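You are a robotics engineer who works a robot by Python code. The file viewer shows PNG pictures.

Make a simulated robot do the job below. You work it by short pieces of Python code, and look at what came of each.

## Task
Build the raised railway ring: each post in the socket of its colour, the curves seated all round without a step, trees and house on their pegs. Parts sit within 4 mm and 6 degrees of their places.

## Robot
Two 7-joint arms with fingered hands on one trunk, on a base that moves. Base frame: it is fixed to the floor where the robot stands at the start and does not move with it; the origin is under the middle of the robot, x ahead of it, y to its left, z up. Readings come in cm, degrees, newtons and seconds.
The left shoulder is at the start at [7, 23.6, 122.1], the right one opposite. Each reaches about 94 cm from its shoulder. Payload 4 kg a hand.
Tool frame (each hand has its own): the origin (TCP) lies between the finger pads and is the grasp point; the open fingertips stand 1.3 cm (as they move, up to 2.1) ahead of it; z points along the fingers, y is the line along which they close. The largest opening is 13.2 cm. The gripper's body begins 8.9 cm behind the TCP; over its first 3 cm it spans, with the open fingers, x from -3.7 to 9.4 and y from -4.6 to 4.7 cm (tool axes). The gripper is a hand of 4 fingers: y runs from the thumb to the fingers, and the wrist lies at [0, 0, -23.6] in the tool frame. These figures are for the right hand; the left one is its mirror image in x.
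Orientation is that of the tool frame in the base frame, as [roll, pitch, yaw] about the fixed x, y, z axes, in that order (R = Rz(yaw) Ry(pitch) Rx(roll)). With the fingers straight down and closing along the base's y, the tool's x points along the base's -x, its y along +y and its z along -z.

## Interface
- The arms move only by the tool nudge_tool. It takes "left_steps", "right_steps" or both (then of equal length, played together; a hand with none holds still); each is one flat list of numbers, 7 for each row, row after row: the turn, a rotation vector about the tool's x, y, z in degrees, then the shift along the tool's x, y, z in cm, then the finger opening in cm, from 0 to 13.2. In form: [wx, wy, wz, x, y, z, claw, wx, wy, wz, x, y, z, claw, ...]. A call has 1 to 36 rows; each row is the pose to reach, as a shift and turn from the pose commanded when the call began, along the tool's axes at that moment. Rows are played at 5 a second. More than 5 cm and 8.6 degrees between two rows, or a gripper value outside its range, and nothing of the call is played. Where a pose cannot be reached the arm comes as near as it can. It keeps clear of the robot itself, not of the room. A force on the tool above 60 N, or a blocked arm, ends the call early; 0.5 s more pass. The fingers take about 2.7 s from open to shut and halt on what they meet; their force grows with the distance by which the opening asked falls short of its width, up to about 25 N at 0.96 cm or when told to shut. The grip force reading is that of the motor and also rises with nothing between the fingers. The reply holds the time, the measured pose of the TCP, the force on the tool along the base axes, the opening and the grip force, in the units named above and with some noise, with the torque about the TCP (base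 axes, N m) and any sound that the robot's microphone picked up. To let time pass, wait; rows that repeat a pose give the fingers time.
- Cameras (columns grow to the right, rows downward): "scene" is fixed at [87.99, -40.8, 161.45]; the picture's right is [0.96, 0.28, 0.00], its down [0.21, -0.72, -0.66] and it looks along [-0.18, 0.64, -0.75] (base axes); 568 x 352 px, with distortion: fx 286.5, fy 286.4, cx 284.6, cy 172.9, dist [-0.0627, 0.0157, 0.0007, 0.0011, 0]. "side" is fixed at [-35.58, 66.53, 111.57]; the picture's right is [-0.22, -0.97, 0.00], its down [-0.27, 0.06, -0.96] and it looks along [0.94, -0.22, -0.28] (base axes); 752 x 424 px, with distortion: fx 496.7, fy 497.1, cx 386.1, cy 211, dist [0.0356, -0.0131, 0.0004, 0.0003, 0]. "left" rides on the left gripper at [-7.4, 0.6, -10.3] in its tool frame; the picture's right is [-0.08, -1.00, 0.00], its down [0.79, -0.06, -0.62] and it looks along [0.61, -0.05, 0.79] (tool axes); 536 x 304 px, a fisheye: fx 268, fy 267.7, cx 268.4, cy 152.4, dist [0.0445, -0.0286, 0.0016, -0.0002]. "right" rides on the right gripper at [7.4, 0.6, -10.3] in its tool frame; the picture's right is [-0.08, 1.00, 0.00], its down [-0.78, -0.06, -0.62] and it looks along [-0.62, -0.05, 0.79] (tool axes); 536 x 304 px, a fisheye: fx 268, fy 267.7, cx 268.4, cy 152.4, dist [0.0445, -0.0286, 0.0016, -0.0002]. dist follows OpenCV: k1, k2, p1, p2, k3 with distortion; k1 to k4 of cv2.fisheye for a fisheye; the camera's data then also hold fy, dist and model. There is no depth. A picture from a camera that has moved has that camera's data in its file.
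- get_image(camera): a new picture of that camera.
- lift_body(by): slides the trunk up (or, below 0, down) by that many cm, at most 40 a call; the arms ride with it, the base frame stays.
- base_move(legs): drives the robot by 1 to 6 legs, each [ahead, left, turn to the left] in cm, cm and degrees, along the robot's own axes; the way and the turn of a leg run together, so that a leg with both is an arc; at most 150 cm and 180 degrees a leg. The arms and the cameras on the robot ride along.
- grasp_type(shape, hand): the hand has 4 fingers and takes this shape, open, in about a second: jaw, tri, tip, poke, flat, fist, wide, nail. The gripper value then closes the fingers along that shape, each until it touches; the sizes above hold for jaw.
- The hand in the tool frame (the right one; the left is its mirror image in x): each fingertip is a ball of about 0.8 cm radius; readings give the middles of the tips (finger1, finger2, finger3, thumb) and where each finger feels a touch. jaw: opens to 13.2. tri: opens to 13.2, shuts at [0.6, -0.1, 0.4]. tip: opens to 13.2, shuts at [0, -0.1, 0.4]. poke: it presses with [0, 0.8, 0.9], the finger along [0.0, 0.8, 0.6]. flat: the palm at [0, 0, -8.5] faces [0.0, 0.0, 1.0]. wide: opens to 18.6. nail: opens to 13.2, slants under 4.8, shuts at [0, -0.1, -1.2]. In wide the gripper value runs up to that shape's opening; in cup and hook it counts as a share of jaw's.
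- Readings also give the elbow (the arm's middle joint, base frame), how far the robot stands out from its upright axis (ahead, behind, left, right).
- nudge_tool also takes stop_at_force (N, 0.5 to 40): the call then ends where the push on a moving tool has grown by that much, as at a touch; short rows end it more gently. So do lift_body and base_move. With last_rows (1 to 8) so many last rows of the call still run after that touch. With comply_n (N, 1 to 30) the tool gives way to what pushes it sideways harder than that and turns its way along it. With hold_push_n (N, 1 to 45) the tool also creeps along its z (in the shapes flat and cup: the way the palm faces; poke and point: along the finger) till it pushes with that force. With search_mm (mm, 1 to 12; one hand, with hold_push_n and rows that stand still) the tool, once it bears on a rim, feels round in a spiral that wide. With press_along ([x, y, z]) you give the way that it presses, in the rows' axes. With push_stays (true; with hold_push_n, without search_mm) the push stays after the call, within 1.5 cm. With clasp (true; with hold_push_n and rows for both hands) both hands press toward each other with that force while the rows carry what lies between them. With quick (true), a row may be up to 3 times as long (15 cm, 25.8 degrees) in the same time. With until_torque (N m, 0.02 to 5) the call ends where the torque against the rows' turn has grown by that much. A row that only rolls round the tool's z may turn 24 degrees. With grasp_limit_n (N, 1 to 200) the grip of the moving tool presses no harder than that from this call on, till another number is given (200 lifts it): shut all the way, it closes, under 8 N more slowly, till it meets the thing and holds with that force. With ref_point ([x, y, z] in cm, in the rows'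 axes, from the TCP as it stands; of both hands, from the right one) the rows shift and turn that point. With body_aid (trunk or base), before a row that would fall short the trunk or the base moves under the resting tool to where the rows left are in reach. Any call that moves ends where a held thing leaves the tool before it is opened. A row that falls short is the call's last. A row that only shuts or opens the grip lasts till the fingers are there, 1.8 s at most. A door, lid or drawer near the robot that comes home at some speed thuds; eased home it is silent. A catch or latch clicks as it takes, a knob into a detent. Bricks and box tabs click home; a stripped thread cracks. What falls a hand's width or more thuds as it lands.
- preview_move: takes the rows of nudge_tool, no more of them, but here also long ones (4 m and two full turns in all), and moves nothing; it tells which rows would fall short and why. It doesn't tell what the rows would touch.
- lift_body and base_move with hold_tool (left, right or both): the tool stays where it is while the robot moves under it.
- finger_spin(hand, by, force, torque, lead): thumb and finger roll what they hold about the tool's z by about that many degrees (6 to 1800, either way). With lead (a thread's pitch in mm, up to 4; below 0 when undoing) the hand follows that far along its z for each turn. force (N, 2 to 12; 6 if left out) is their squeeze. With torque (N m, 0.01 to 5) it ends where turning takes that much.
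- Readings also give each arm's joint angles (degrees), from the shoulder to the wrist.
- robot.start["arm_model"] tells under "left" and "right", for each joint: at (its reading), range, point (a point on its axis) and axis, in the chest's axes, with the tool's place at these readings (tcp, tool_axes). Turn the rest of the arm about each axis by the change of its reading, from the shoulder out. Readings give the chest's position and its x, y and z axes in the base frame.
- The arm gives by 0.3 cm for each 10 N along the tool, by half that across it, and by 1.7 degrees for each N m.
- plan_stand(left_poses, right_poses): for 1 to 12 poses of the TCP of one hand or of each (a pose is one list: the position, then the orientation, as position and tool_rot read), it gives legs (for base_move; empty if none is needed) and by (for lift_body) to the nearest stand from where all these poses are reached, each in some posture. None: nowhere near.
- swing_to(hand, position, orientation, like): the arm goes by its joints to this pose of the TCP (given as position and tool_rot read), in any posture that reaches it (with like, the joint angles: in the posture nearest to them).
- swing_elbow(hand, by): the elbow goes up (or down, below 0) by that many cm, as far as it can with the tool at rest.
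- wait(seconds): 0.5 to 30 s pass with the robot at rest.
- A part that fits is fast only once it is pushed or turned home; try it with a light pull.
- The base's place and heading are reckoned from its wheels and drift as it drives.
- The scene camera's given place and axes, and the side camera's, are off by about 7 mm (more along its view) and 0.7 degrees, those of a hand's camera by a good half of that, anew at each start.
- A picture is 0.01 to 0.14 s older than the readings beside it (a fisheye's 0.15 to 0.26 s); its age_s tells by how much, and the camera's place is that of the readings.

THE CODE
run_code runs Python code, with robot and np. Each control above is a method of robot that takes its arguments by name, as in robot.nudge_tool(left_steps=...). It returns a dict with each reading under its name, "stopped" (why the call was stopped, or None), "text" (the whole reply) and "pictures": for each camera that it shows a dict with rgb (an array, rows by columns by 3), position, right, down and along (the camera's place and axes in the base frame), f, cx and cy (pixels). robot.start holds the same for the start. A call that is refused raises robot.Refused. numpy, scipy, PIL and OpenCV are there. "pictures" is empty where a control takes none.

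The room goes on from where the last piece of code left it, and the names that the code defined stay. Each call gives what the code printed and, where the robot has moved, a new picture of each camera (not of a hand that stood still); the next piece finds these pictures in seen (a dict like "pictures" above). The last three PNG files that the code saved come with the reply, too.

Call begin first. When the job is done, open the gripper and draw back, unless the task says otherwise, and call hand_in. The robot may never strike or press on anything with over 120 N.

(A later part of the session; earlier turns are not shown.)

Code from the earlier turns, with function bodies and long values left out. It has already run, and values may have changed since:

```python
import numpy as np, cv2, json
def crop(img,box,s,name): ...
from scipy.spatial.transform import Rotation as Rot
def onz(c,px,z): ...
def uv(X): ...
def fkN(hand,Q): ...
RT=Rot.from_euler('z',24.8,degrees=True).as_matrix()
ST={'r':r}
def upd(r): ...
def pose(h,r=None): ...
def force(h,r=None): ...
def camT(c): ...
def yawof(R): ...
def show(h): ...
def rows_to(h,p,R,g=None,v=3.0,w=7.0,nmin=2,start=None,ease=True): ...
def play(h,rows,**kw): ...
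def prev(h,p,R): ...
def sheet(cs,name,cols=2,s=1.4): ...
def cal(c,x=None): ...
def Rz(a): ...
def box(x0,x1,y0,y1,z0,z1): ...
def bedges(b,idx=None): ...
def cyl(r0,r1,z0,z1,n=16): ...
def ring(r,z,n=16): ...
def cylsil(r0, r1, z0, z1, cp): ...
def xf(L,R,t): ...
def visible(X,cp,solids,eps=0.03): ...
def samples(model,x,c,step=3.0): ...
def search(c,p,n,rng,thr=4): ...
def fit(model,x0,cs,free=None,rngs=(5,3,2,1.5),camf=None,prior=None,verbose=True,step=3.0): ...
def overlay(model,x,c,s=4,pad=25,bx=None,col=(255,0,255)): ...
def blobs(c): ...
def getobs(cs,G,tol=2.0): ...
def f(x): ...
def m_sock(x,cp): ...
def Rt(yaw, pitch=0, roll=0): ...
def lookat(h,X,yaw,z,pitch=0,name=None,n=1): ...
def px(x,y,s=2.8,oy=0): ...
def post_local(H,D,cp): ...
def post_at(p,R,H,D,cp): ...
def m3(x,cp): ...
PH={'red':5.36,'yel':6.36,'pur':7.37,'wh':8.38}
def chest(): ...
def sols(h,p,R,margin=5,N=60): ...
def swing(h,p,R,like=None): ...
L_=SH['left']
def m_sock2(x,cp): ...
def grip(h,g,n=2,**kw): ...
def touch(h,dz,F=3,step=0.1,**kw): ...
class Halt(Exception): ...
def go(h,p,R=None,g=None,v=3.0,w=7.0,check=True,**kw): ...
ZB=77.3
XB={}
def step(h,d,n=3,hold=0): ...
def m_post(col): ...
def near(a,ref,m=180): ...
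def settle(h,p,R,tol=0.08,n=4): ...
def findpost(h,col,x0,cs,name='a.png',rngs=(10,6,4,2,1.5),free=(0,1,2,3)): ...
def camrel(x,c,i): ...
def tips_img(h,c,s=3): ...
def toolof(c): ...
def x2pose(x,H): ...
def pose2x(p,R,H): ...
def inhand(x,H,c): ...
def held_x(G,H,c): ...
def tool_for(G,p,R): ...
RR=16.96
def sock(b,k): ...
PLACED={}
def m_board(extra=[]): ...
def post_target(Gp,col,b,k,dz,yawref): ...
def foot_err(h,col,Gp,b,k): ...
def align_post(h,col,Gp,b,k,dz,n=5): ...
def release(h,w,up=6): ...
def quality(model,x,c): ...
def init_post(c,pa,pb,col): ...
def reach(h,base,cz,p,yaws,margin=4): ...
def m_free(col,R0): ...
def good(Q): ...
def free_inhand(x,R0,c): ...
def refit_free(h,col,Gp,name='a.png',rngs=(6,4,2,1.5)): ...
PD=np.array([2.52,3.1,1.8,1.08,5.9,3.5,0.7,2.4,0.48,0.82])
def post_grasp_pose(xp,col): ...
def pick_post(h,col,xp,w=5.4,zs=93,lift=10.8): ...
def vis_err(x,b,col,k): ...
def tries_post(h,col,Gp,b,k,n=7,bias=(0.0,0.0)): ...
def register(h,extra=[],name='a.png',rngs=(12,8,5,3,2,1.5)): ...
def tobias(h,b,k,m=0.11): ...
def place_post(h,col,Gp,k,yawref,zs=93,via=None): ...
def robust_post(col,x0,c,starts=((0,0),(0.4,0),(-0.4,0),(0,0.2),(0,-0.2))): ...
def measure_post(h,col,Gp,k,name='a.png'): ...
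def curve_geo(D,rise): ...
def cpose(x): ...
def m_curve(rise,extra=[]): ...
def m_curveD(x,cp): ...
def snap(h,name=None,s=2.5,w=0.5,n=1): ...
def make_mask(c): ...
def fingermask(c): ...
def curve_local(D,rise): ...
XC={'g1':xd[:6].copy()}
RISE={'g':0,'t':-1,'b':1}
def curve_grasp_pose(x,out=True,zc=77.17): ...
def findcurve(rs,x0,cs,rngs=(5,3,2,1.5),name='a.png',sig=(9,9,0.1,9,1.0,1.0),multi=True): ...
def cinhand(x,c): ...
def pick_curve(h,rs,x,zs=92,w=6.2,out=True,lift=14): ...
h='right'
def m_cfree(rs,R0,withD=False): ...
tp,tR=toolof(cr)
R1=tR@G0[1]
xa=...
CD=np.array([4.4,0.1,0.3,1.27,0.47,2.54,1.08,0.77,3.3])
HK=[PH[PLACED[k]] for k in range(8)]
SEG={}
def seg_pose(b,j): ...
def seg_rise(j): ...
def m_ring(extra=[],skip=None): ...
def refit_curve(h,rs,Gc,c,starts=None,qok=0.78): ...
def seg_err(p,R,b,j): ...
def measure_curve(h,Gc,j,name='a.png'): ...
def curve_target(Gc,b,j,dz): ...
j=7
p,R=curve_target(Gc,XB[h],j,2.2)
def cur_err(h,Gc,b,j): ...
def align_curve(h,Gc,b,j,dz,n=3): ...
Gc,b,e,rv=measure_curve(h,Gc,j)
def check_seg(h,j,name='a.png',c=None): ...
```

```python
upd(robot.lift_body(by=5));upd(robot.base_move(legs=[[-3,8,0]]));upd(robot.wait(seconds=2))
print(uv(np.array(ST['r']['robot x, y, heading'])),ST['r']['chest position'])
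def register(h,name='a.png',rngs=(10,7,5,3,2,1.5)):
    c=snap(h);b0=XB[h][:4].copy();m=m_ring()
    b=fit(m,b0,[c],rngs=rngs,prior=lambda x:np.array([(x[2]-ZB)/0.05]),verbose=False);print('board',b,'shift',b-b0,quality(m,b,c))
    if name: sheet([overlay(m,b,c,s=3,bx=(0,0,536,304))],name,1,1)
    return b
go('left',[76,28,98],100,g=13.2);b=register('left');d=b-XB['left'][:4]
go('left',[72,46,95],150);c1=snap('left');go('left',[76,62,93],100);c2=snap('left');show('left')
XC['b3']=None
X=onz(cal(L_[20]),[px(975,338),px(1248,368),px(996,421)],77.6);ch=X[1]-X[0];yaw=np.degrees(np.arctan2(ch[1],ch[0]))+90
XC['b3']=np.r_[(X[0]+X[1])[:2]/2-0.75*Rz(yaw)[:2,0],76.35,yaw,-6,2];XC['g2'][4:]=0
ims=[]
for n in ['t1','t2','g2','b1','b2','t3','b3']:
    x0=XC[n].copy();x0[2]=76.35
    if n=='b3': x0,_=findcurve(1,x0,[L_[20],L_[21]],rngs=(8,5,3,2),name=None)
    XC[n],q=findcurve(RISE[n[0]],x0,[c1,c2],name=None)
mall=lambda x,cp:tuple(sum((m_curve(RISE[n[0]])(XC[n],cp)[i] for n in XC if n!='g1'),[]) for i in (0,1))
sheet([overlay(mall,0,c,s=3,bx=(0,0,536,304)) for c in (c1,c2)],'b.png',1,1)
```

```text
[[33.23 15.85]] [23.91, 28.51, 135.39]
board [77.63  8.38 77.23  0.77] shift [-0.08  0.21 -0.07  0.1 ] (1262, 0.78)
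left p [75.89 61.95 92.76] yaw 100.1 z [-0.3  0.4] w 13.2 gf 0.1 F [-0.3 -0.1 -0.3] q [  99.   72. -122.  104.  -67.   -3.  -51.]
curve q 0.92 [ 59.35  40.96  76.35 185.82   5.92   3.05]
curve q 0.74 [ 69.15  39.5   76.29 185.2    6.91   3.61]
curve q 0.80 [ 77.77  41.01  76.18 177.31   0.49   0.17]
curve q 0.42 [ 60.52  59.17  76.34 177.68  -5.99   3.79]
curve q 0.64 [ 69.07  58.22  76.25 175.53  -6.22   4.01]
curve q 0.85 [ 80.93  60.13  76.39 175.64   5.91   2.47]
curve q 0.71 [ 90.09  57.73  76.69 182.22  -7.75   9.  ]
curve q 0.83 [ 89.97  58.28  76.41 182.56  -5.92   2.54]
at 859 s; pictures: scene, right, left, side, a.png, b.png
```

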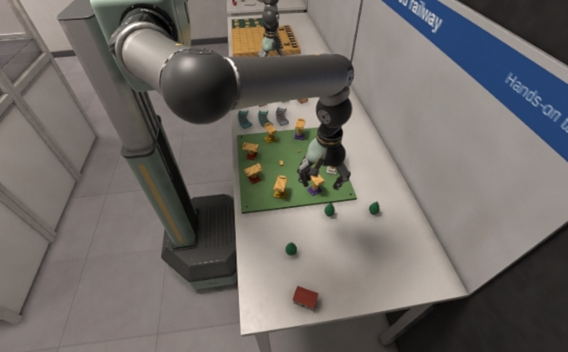

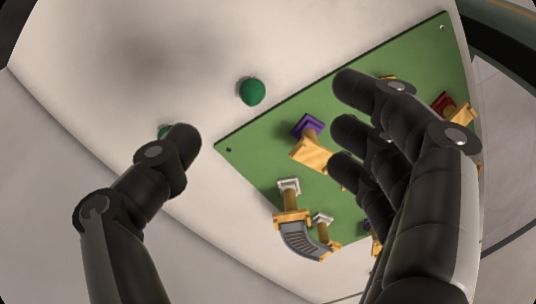

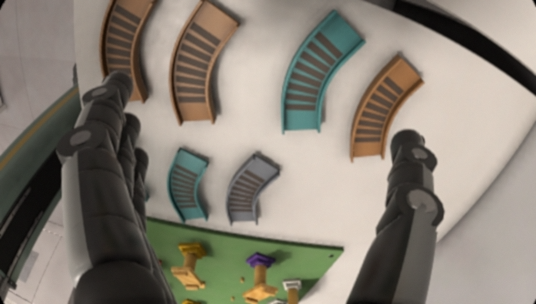

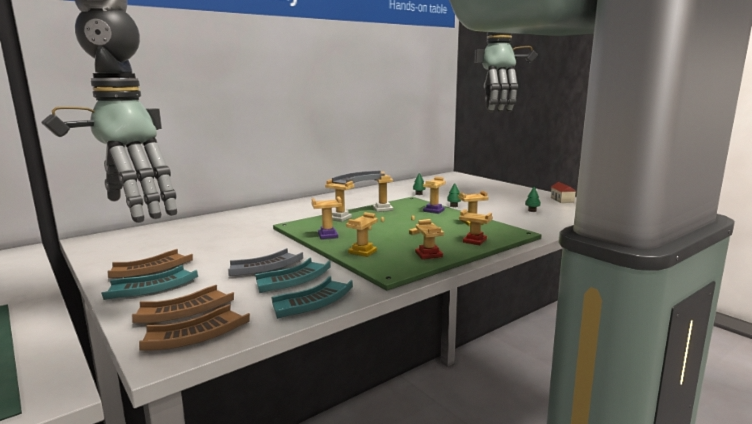

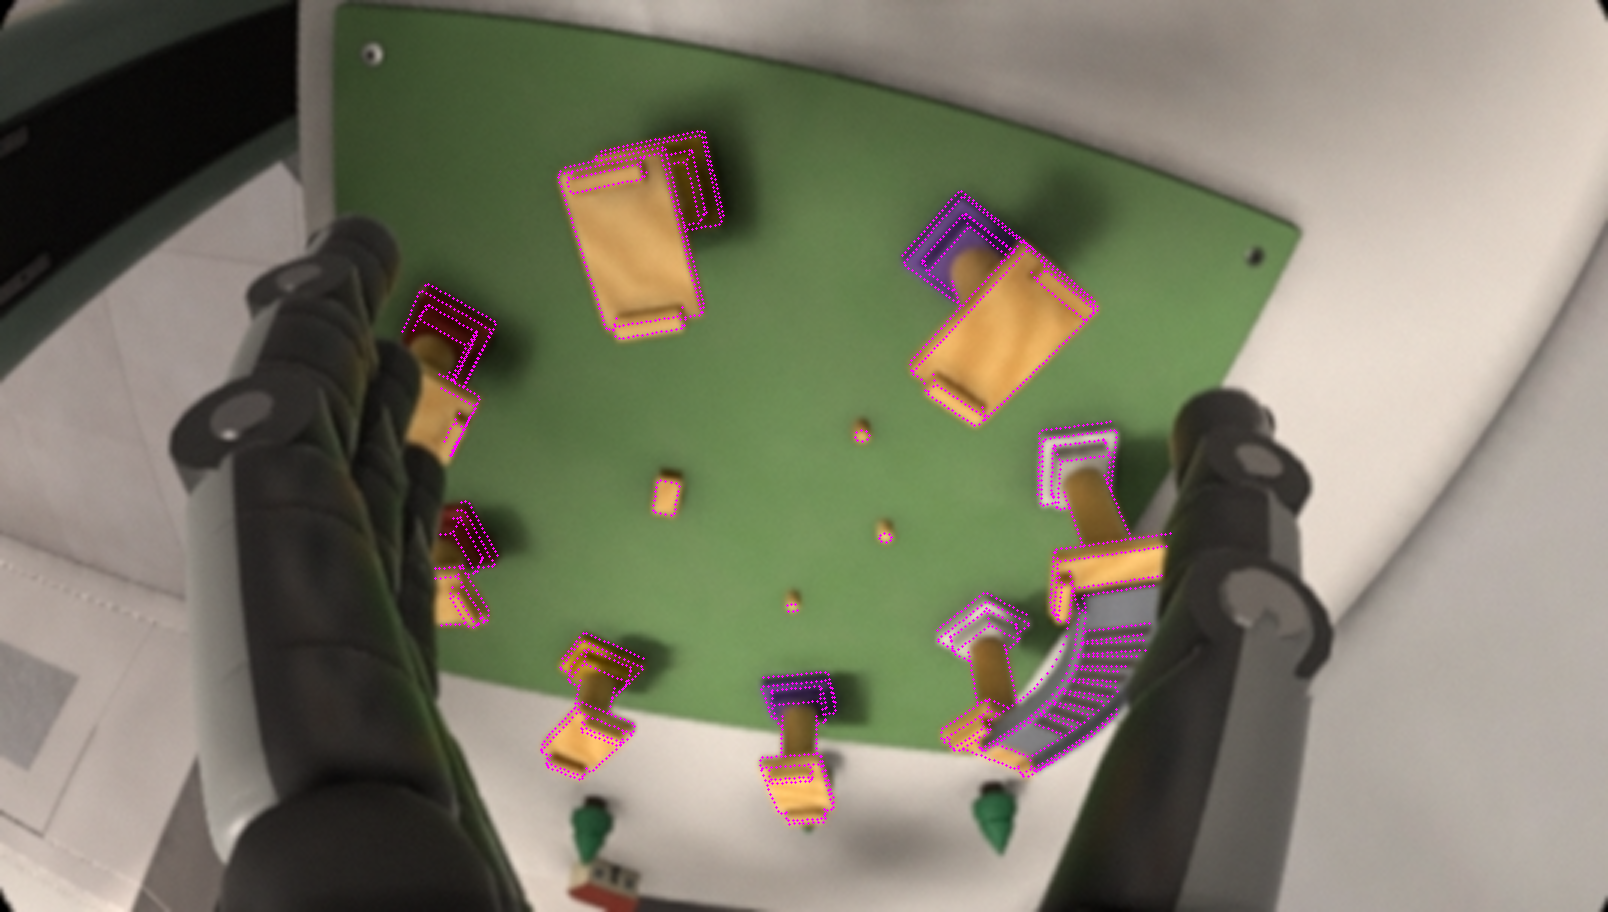

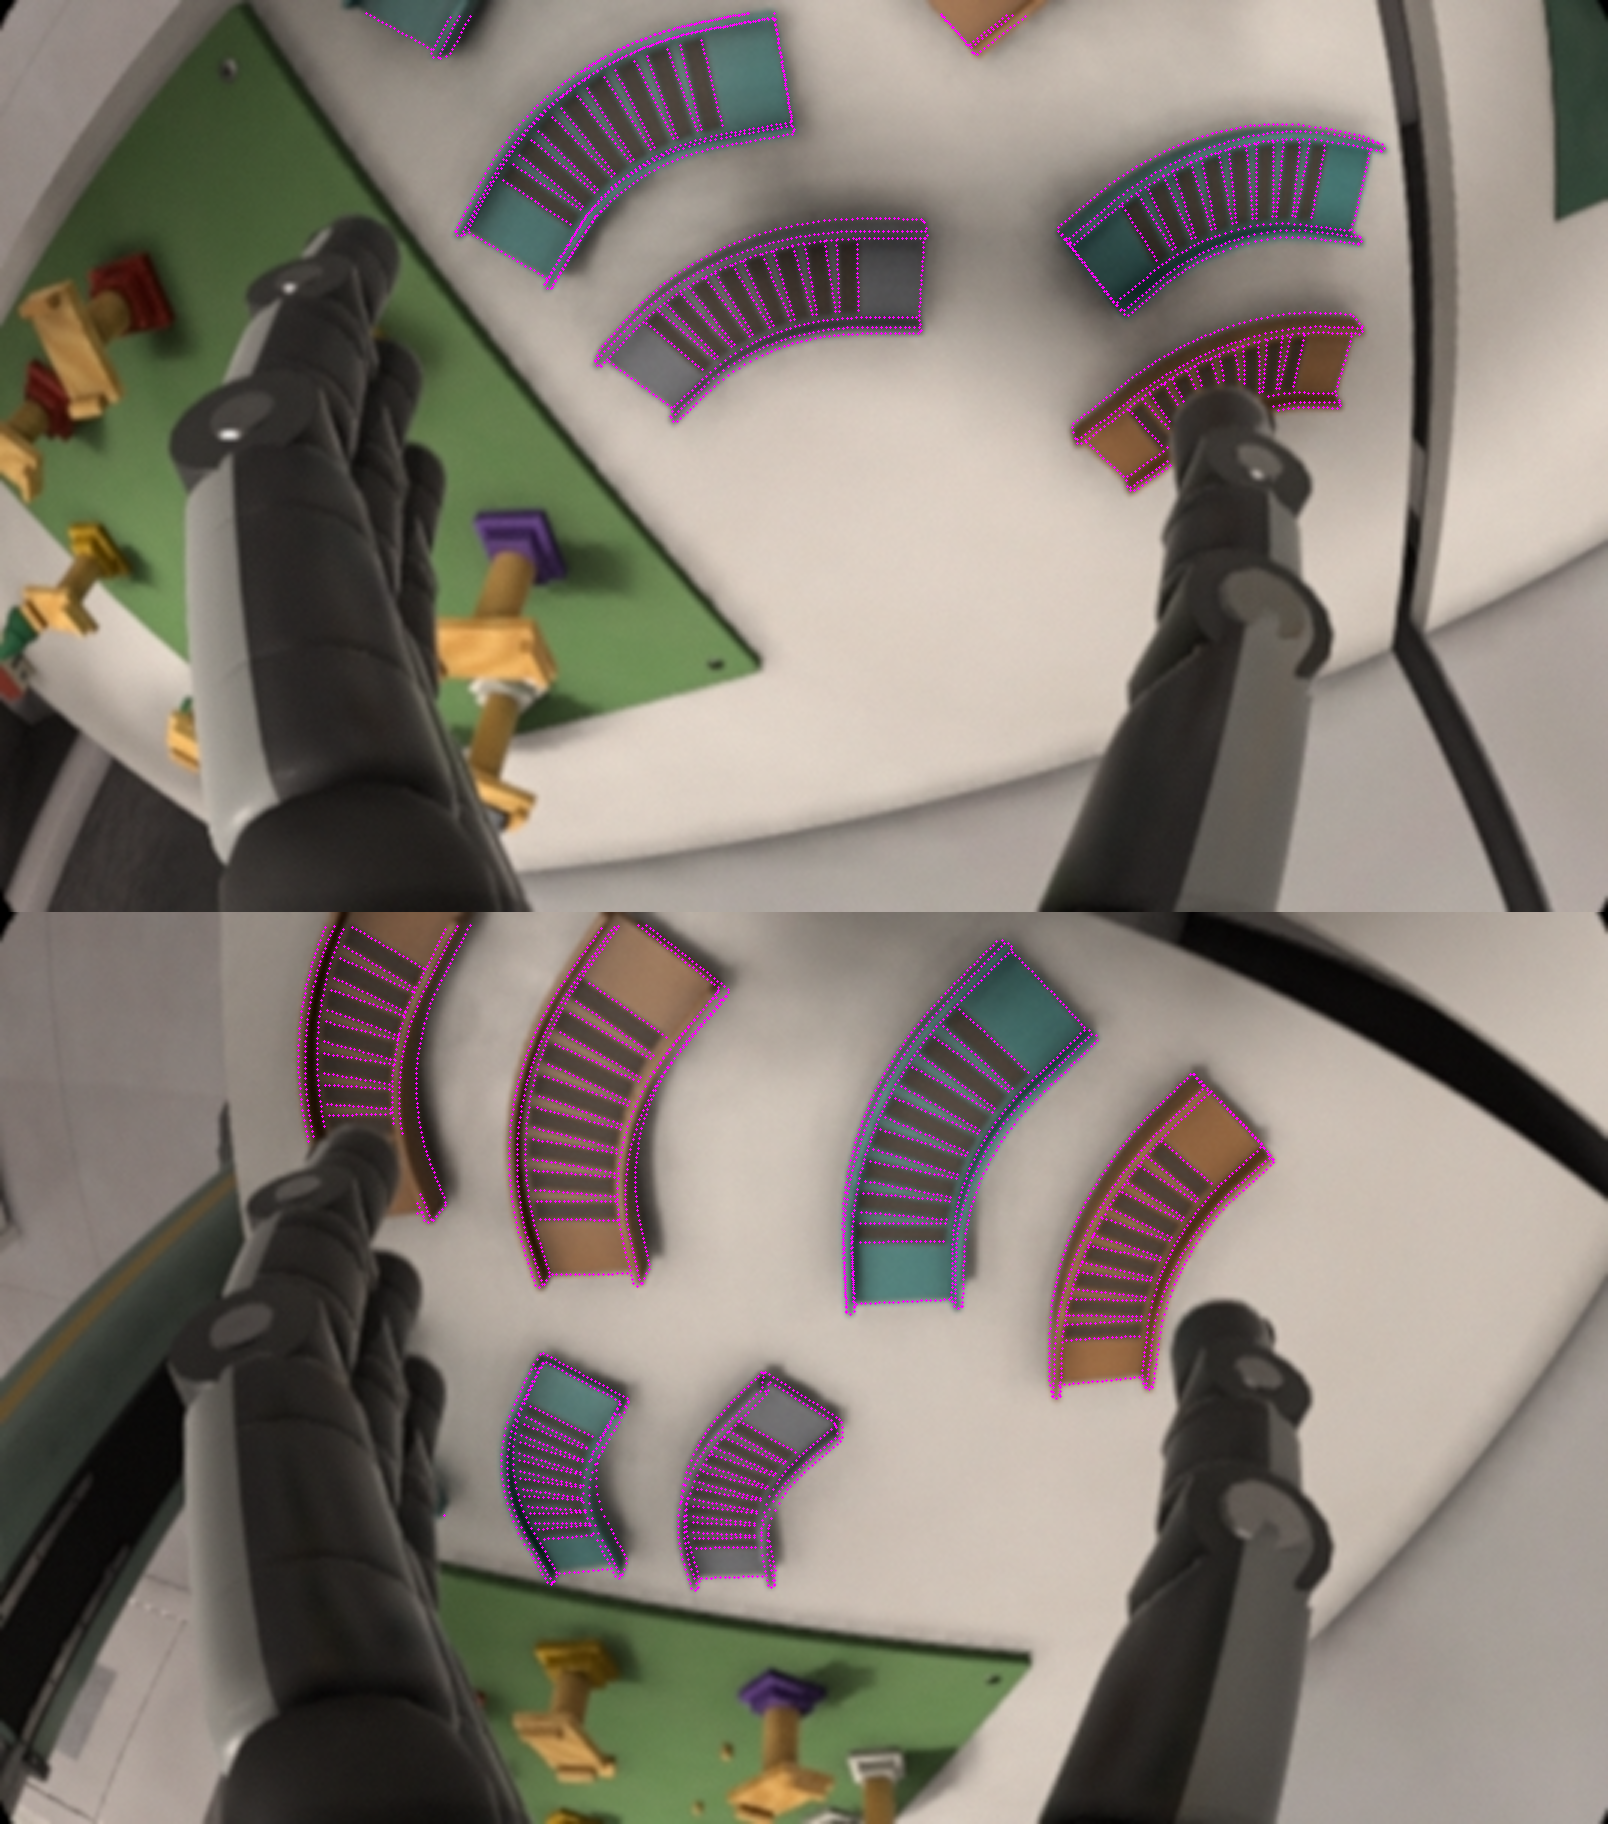

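```python
for hh in XB: XB[hh][:2]+=[-0.05,0.15]
TILT={0:(0,0),-1:(6,2.8),1:(-6,2.8)}
def curve_grasp_pose(x,rs,zc=77.2):
    p,R=cpose(x);g=p+R@[0.5,0,0.82];g[2]=zc
    Rt_=Rz(x[3])@Rot.from_euler('y',TILT[rs][1],degrees=True).as_matrix()@Rz(-90)@Rot.from_euler('x',2.3,degrees=True).as_matrix()@np.diag([-1,1,-1.])
    return g-Rt_@[0,-0.05,0.45],Rt_
def findlying(rs,x0,c,rngs,name):
    m=m_curve(rs);x0=np.array(x0,float);x0[4:]=TILT[rs];x0[2]=76.35;best=None
    for d in [(0,0,0),(0,0.35,0),(0,-0.35,0),(0.2,0,0),(-0.2,0,0),(0,0,0.2),(0,0,-0.2)]:
        y=x0.copy();y[:3]+=Rz(x0[3])@np.array(d)
        x=fit(m,y,[c],free=[0,1,2,3],rngs=rngs if best is None else rngs[-3:],prior=lambda x:np.array([(x[2]-76.35)/0.1]),verbose=False);q=quality(m,x,c)[1]
        if best is None or q>best[0]+0.01: best=(q,x)
        if q>0.8: break
    print('lying q %.2f'%best[0],best[1])
    if name: sheet([overlay(m,best[1],c,s=3,bx=(0,0,536,304))],name,1,1)
    return best[1],best[0]
def pick_curve(h,rs,x,zs=92,w=6.2,lift=16):
    x=np.array(x,float);p,R=curve_grasp_pose(x,rs)
    go(h,[p[0],p[1],zs],R,g=8);go(h,p+[0,0,6],R,g=w)
    for it in range(2):
        c=snap(h);x0=x.copy()
        x,q=findlying(rs,x0,c,(6,4,3,2,1.5) if it==0 else (3,2,1.5),'a.png')
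        if q<0.55 or np.linalg.norm(x[:2]-x0[:2])>1.0: raise Halt('curve not where expected')
        p,R=curve_grasp_pose(x,rs,zc=77.2+0.5*np.clip(x[2]-76.35,-0.15,0.2))
        if it==0: go(h,p+[0,0,2.5],R,v=2);go(h,p+[0,0,0.15],R,v=0.6,stop_at_force=4)
        if ST['r']['stopped']: raise Halt('touched')
        settle(h,p,R,tol=0.12,n=3)
    Gc=cinhand(x,c);c=snap(h,w=0);Gc=cinhand(x,c)
    grip(h,5.0,2);r=grip(h,0,5,grasp_limit_n=12);show(h);print(ST['r'].get(h+'_touch'))
    if not 3.5<ST['r'][h+'_width']<4.6: raise Halt('bad width')
    p,R=pose(h);go(h,p+[0,0,2],R,v=0.8);go(h,p+[0,0,lift],R)
    c=snap(h);G,q,turn=refit_curve(h,rs,Gc,c,qok=0.8);print('in hand q',q,Gc[0],G[0],turn)
    tp,tR=toolof(c);sheet([overlay(m_cfree(rs,tR@G[1]),np.r_[tp+tR@G[0],0,0,0],c,s=3,bx=(0,0,536,304))],'b.png',1,1)
    return G
h='left';Gc=pick_curve(h,-1,XC['t3'])
```

```text
lying q 0.89 [ 80.94  60.07  76.45 175.49   6.     2.8 ]
lying q 0.85 [ 80.94  60.17  76.32 175.37   6.     2.8 ]
left p [80.38 60.19 77.49] yaw 85.3 z [ 0.4 -0.2] w 3.83 gf 12.0 F [-0.3  0.1  0.5] q [  76.   55. -121.   80.  -47.   -1.  -69.]
[[-2.18, 2.02, 0.47], [-0.02, 2.19, 0.49], [2.25, 2.07, 0.49], [-0.06, -2.22, 0.43]]
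in hand q 0.85 [-0.07 -0.6   1.24] [ 0.   -0.45  1.15] [ 0.13  1.01 -0.51]
at 874 s; pictures: scene, left, side, a.png, b.png
```

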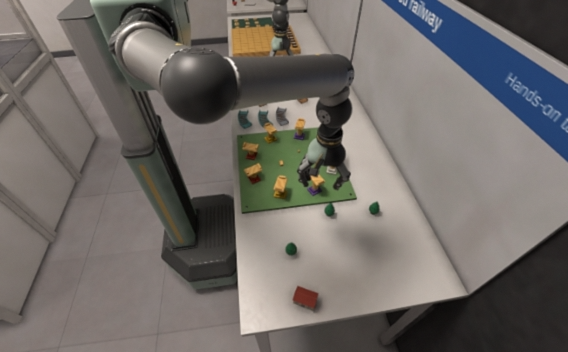

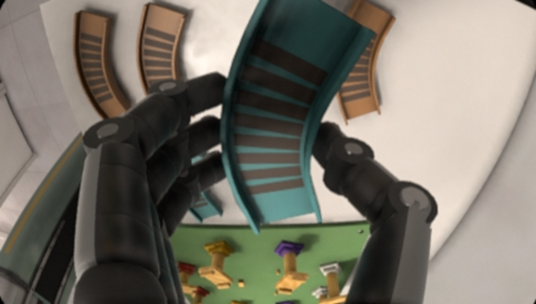

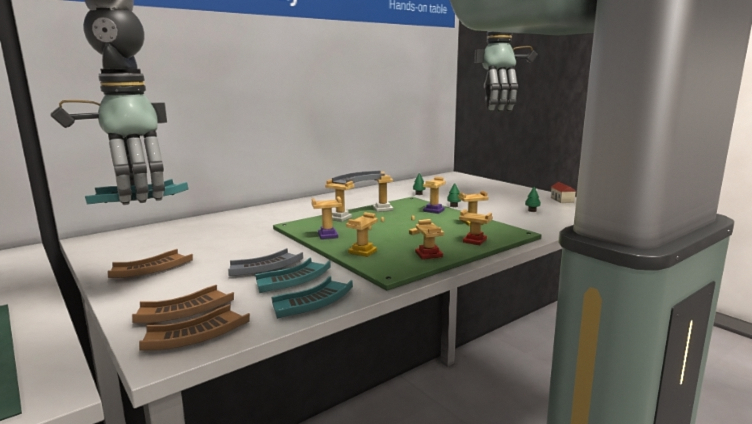

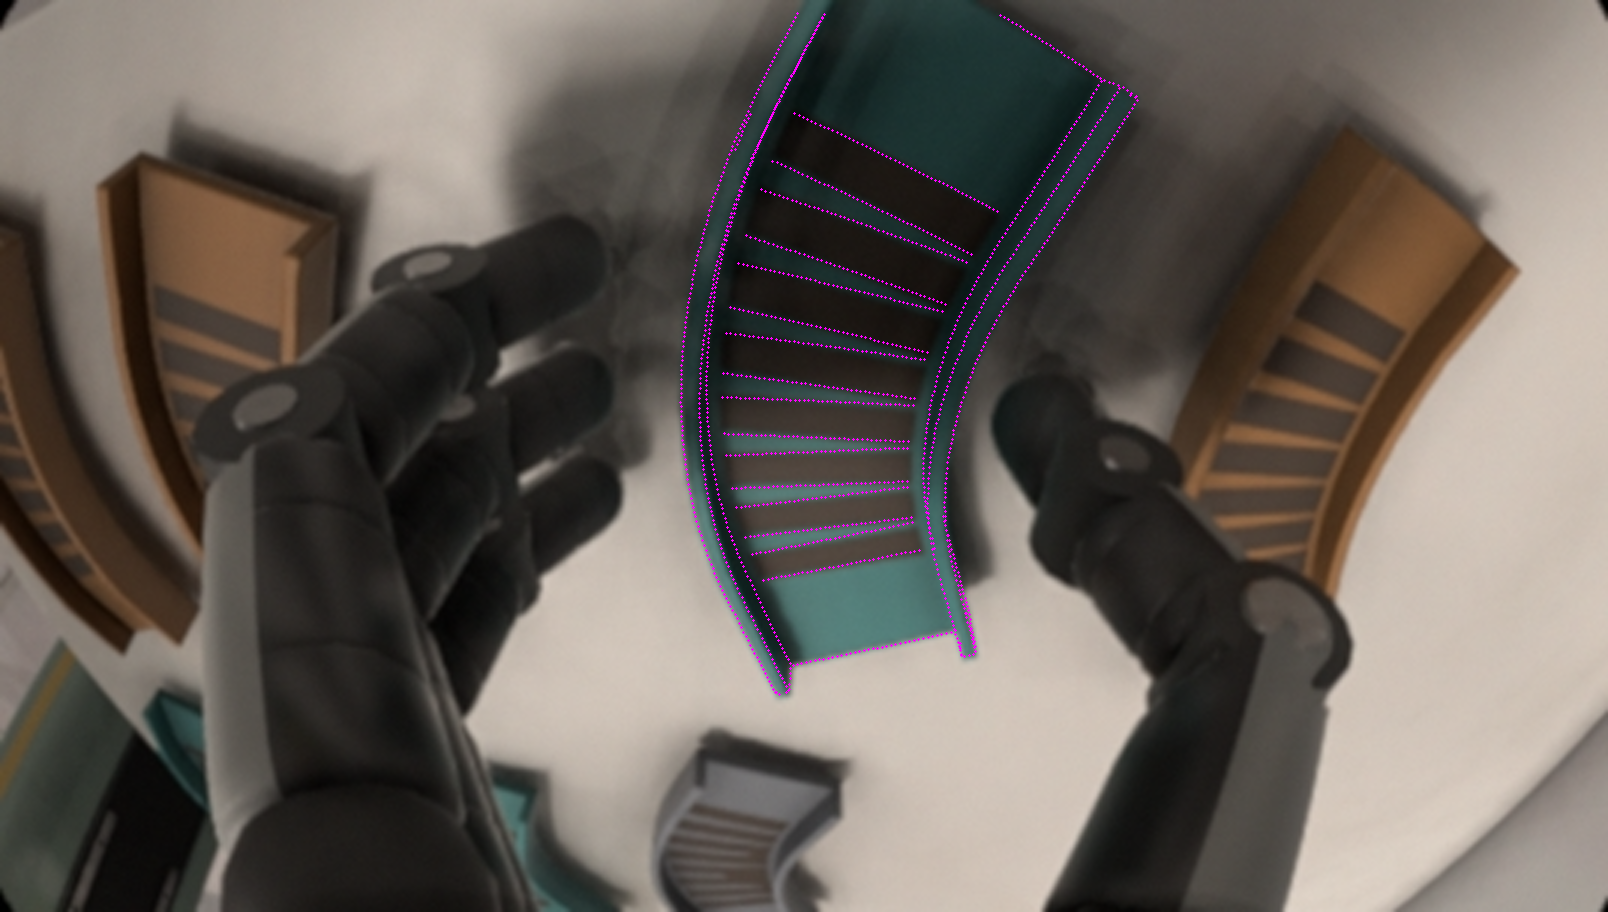

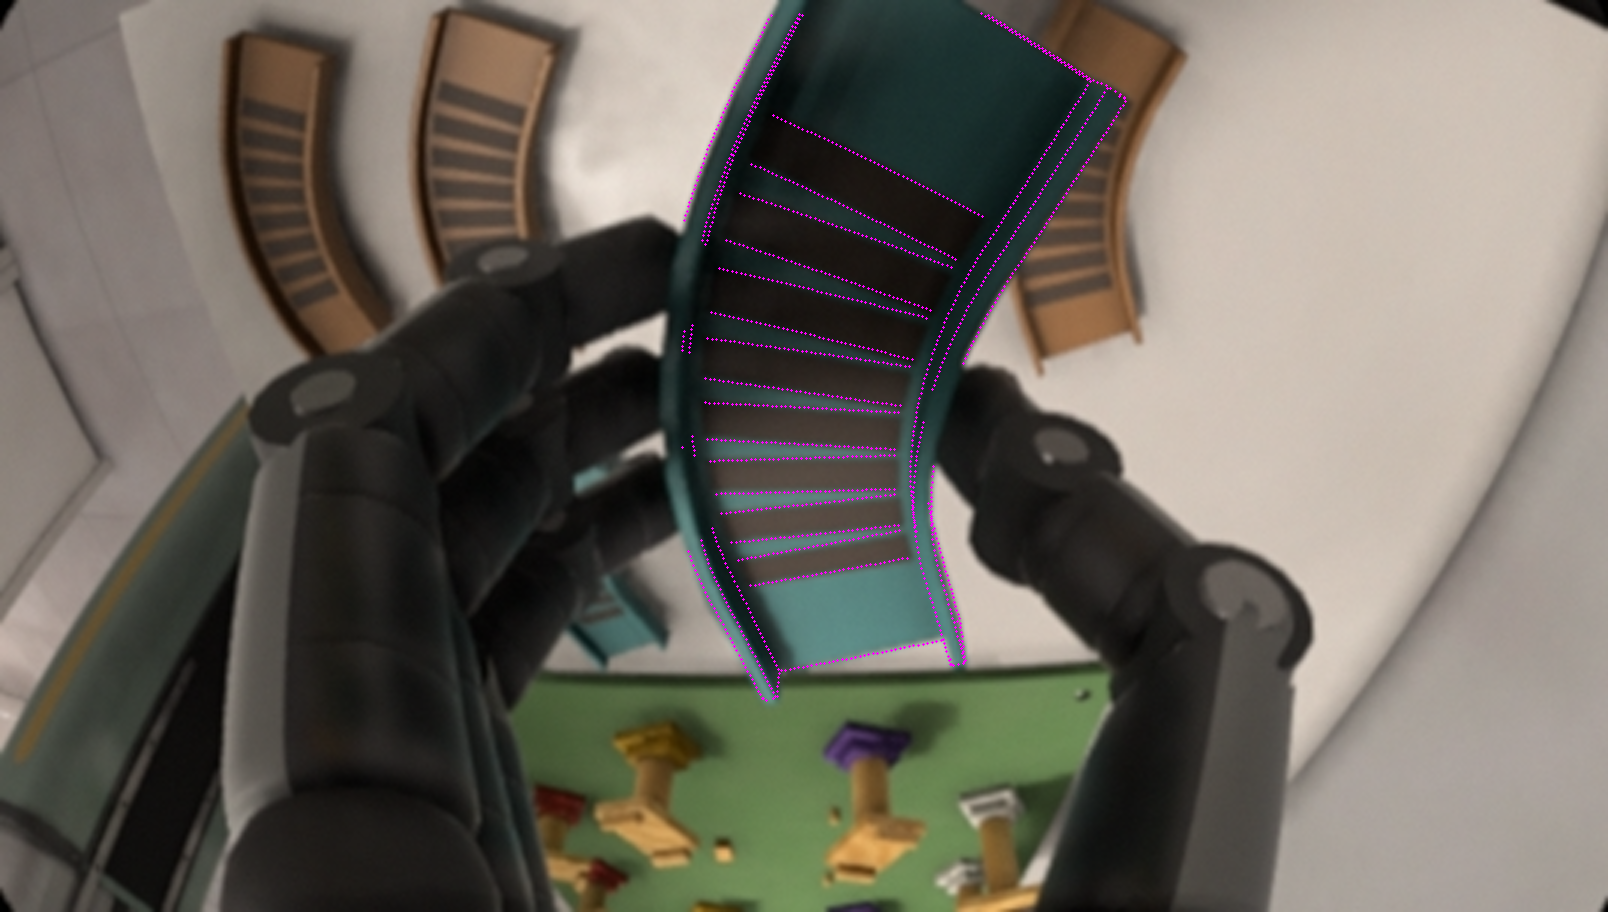

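```python
def tries_curve(h,Gc,b,j,n=5,dz=2.2,bias=(0,0)):
    for i in range(n):
        r=touch(h,dz,F=2.5,step=0.08);Gc,b,e,rv=measure_curve(h,Gc,j,'b.png')
        if e[2]<0.17 and r['stopped']: print('SEATED',force(h).round(1),ST['r'][h+'_moment']);return Gc,b,e,True
        if not 3.4<ST['r'][h+'_width']<4.6: raise Halt('grip changed')
        dz=min(2.6,e[2]+0.9)
        if not r['stopped']: continue
        print('moment',RT.T@ST['r'][h+'_moment'])
        d=seg_pose(b,j)[1]@np.r_[np.array(bias)-e[:2],0]
        step(h,[0,0,0.3],2);step(h,d+[0,0,0.1],2)
    print('NOT SEATED');return Gc,b,e,False
def place_curve(h,Gc,j,via=(),zs=93.5,bias=(0,0)):
    for v_ in via: go(h,*v_)
    p,R=curve_target(Gc,XB[h],j,2.6)
    go(h,[p[0],p[1],zs],R);go(h,p,R,v=1.5)
    Gc,b,e,rv=measure_curve(h,Gc,j,None);db=np.r_[(seg_pose(b,j)[1]@np.r_[bias,0])[:2],0,0]
    if np.abs(b-XB[h][:4])[:2].max()>0.6: raise Halt('board fit off')
    align_curve(h,Gc,b+db,j,2.0,2);Gc,b,e,rv=measure_curve(h,Gc,j,'a.png');align_curve(h,Gc,b+db,j,1.75,2)
    out=tries_curve(h,Gc,b,j,bias=bias);show(h);return out
j=0;Gc,b,e,ok=place_curve(h,Gc,j,via=[([84,40,95],20)])
```

```text
q 0.82 slip [-0.01 -0.04  0.  ] [-0.2  0.2  0.1] | board (431, 0.76) [ 0.07 -0.05  0.    0.05] | err [-0.17  0.1   2.51] rot [-0.1  0.1 -0. ]
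aligned [ 0.03 -0.13  1.84] [-0.06  0.11 -0.04]
q 0.83 slip [-0.  0. -0.] [ 0.  -0.2  0. ] | board (457, 0.76) [ 0.1  -0.13 -0.13  0.14] | err [-0.09 -0.07  1.94] rot [ 0.  -0.1 -0.1]
aligned [-0.13  0.05  1.72] [ 0.15 -0.05 -0.42]
STOPPED: stopped in row 24 (left hand): the force on the tool changed by as much as was asked; the commanded pose now lies on the row's line, as far along as the tool got
q 0.82 slip [-0.03  0.02 -0.05] [-0.   0.3  0.3] | board (550, 0.69) [ 0.01 -0.12 -0.13 -0.09] | err [-0.12  0.05  0.07] rot [0.  0.3 0.2]
SEATED [-0.5 -0.6  1.1] [-0.04, -0.04, 0.02]
left p [89.62 20.76 86.28] yaw -44.4 z [ 6.4 -1.4] w 3.8 gf 12.4 F [-0.5 -0.6  1.1] q [  88.    8. -122.   79.  -54.   -2. -153.]
at 892 s; pictures: scene, left, side, a.png, b.png
```

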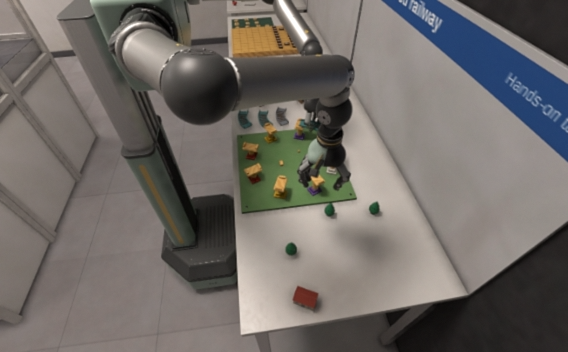

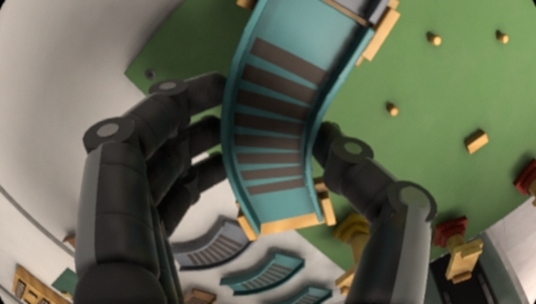

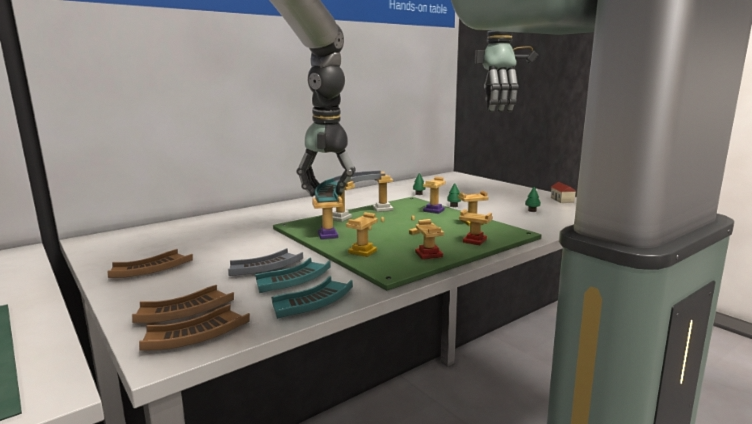

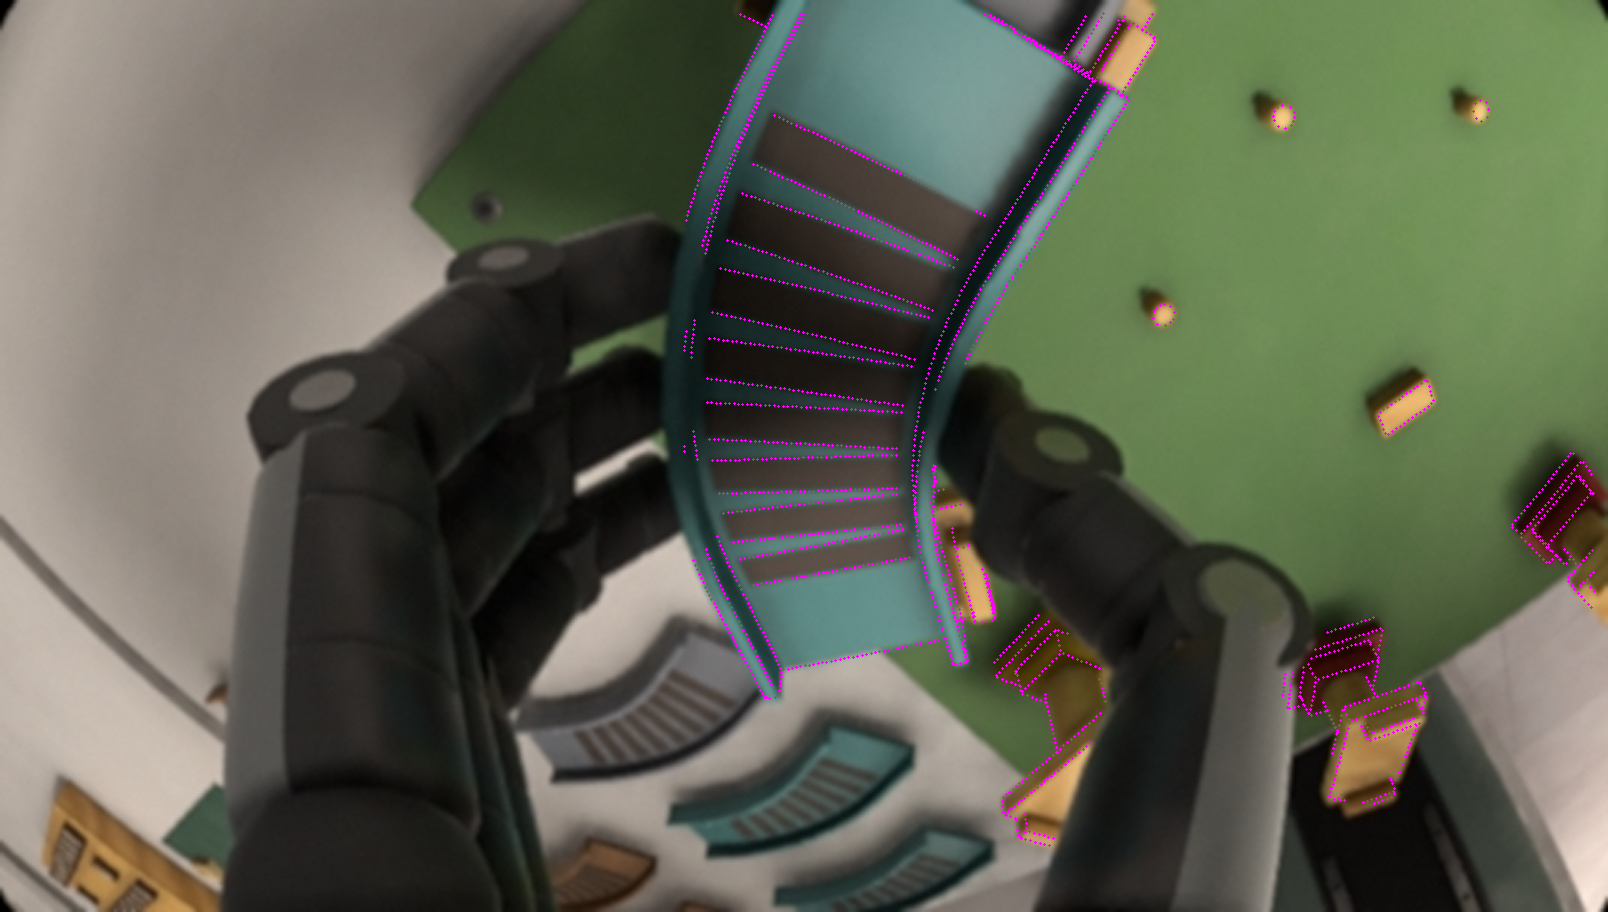

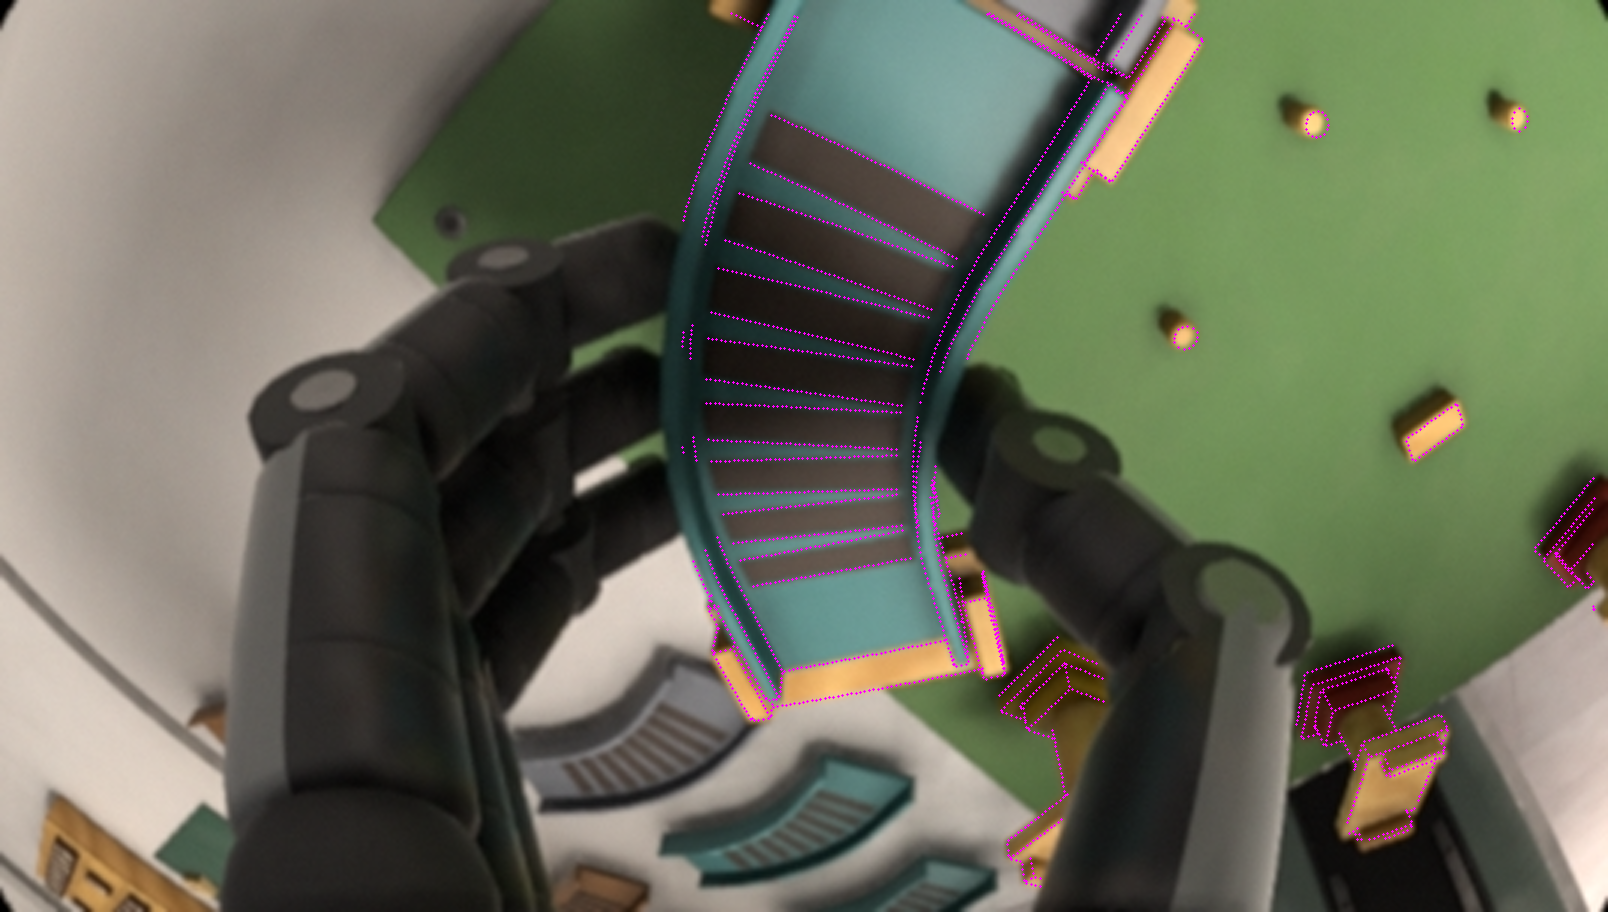

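```python
release(h,6.2,5);check_seg(h,j,None);go(h,pose(h)[0]+[0,0,3]);go(h,[80,34,95],30)
Gc=pick_curve(h,-1,XC['t2'],zs=93)
j=1;Gc,b,e,ok=place_curve(h,Gc,j)
```

```text
seg 0 (608, 0.93) err [-0.11  0.13 -0.1 ] rot [0.3 1.  0.1] board [ 0.08 -0.06 -0.01  0.03]
lying q 0.84 [ 69.13  39.51  76.48 185.31   6.     2.8 ]
lying q 0.81 [ 69.18  39.51  76.43 185.21   6.     2.8 ]
left p [68.54 39.6  77.7 ] yaw 95.6 z [ 0.6 -0.2] w 3.86 gf 12.4 F [-0.1  0.4 -0.2] q [  67.   46. -115.  109.  -53.  -29.  -29.]
[[-2.2, 1.93, 0.54], [-0.02, 2.27, 0.47], [2.23, 1.89, 0.39], [-0.01, -2.29, 0.45]]
in hand q 0.84 [-0.05 -0.67  1.28] [-0.03 -0.49  1.27] [ 0.1   2.02 -0.54]
q 0.87 slip [ 0.01 -0.01  0.01] [ 0.3 -0.7 -0. ] | board (440, 0.77) [ 0.18 -0.1   0.06  0.05] | err [-0.2   0.09  2.65] rot [ 0.2 -0.7 -0.1]
aligned [-0.04  0.36  2.  ] [-0.    0.17 -0.07]
q 0.88 slip [-0. -0. -0.] [-0.  0. -0.] | board (470, 0.76) [ 0.03  0.06 -0.1   0.  ] | err [-0.11  0.03  2.07] rot [-0.1  0.1 -0.1]
aligned [ 0.12 -0.02  1.85] [-0.02  0.21 -0.02]
STOPPED: stopped in row 28 (left hand): the force on the tool changed by as much as was asked; the commanded pose now lies on the row's line, as far along as the tool got
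q 0.87 slip [ 0.02 -0.01 -0.  ] [0.5 0.9 0. ] | board (545, 0.77) [ 0.13  0.04 -0.03  0.05] | err [ 0.07  0.08 -0.06] rot [ 0.4  0.7 -0.1]
SEATED [-0.4 -0.4  1.1] [-0.08, -0.05, 0.01]
left p [77.42 25.86 85.37] yaw 1.5 z [6.1 3.7] w 3.86 gf 11.9 F [-0.4 -0.4  1.1] q [  84.   18. -121.  104.  -63.  -19.  -95.]
at 932 s; pictures: scene, left, side, a.png, b.png
```

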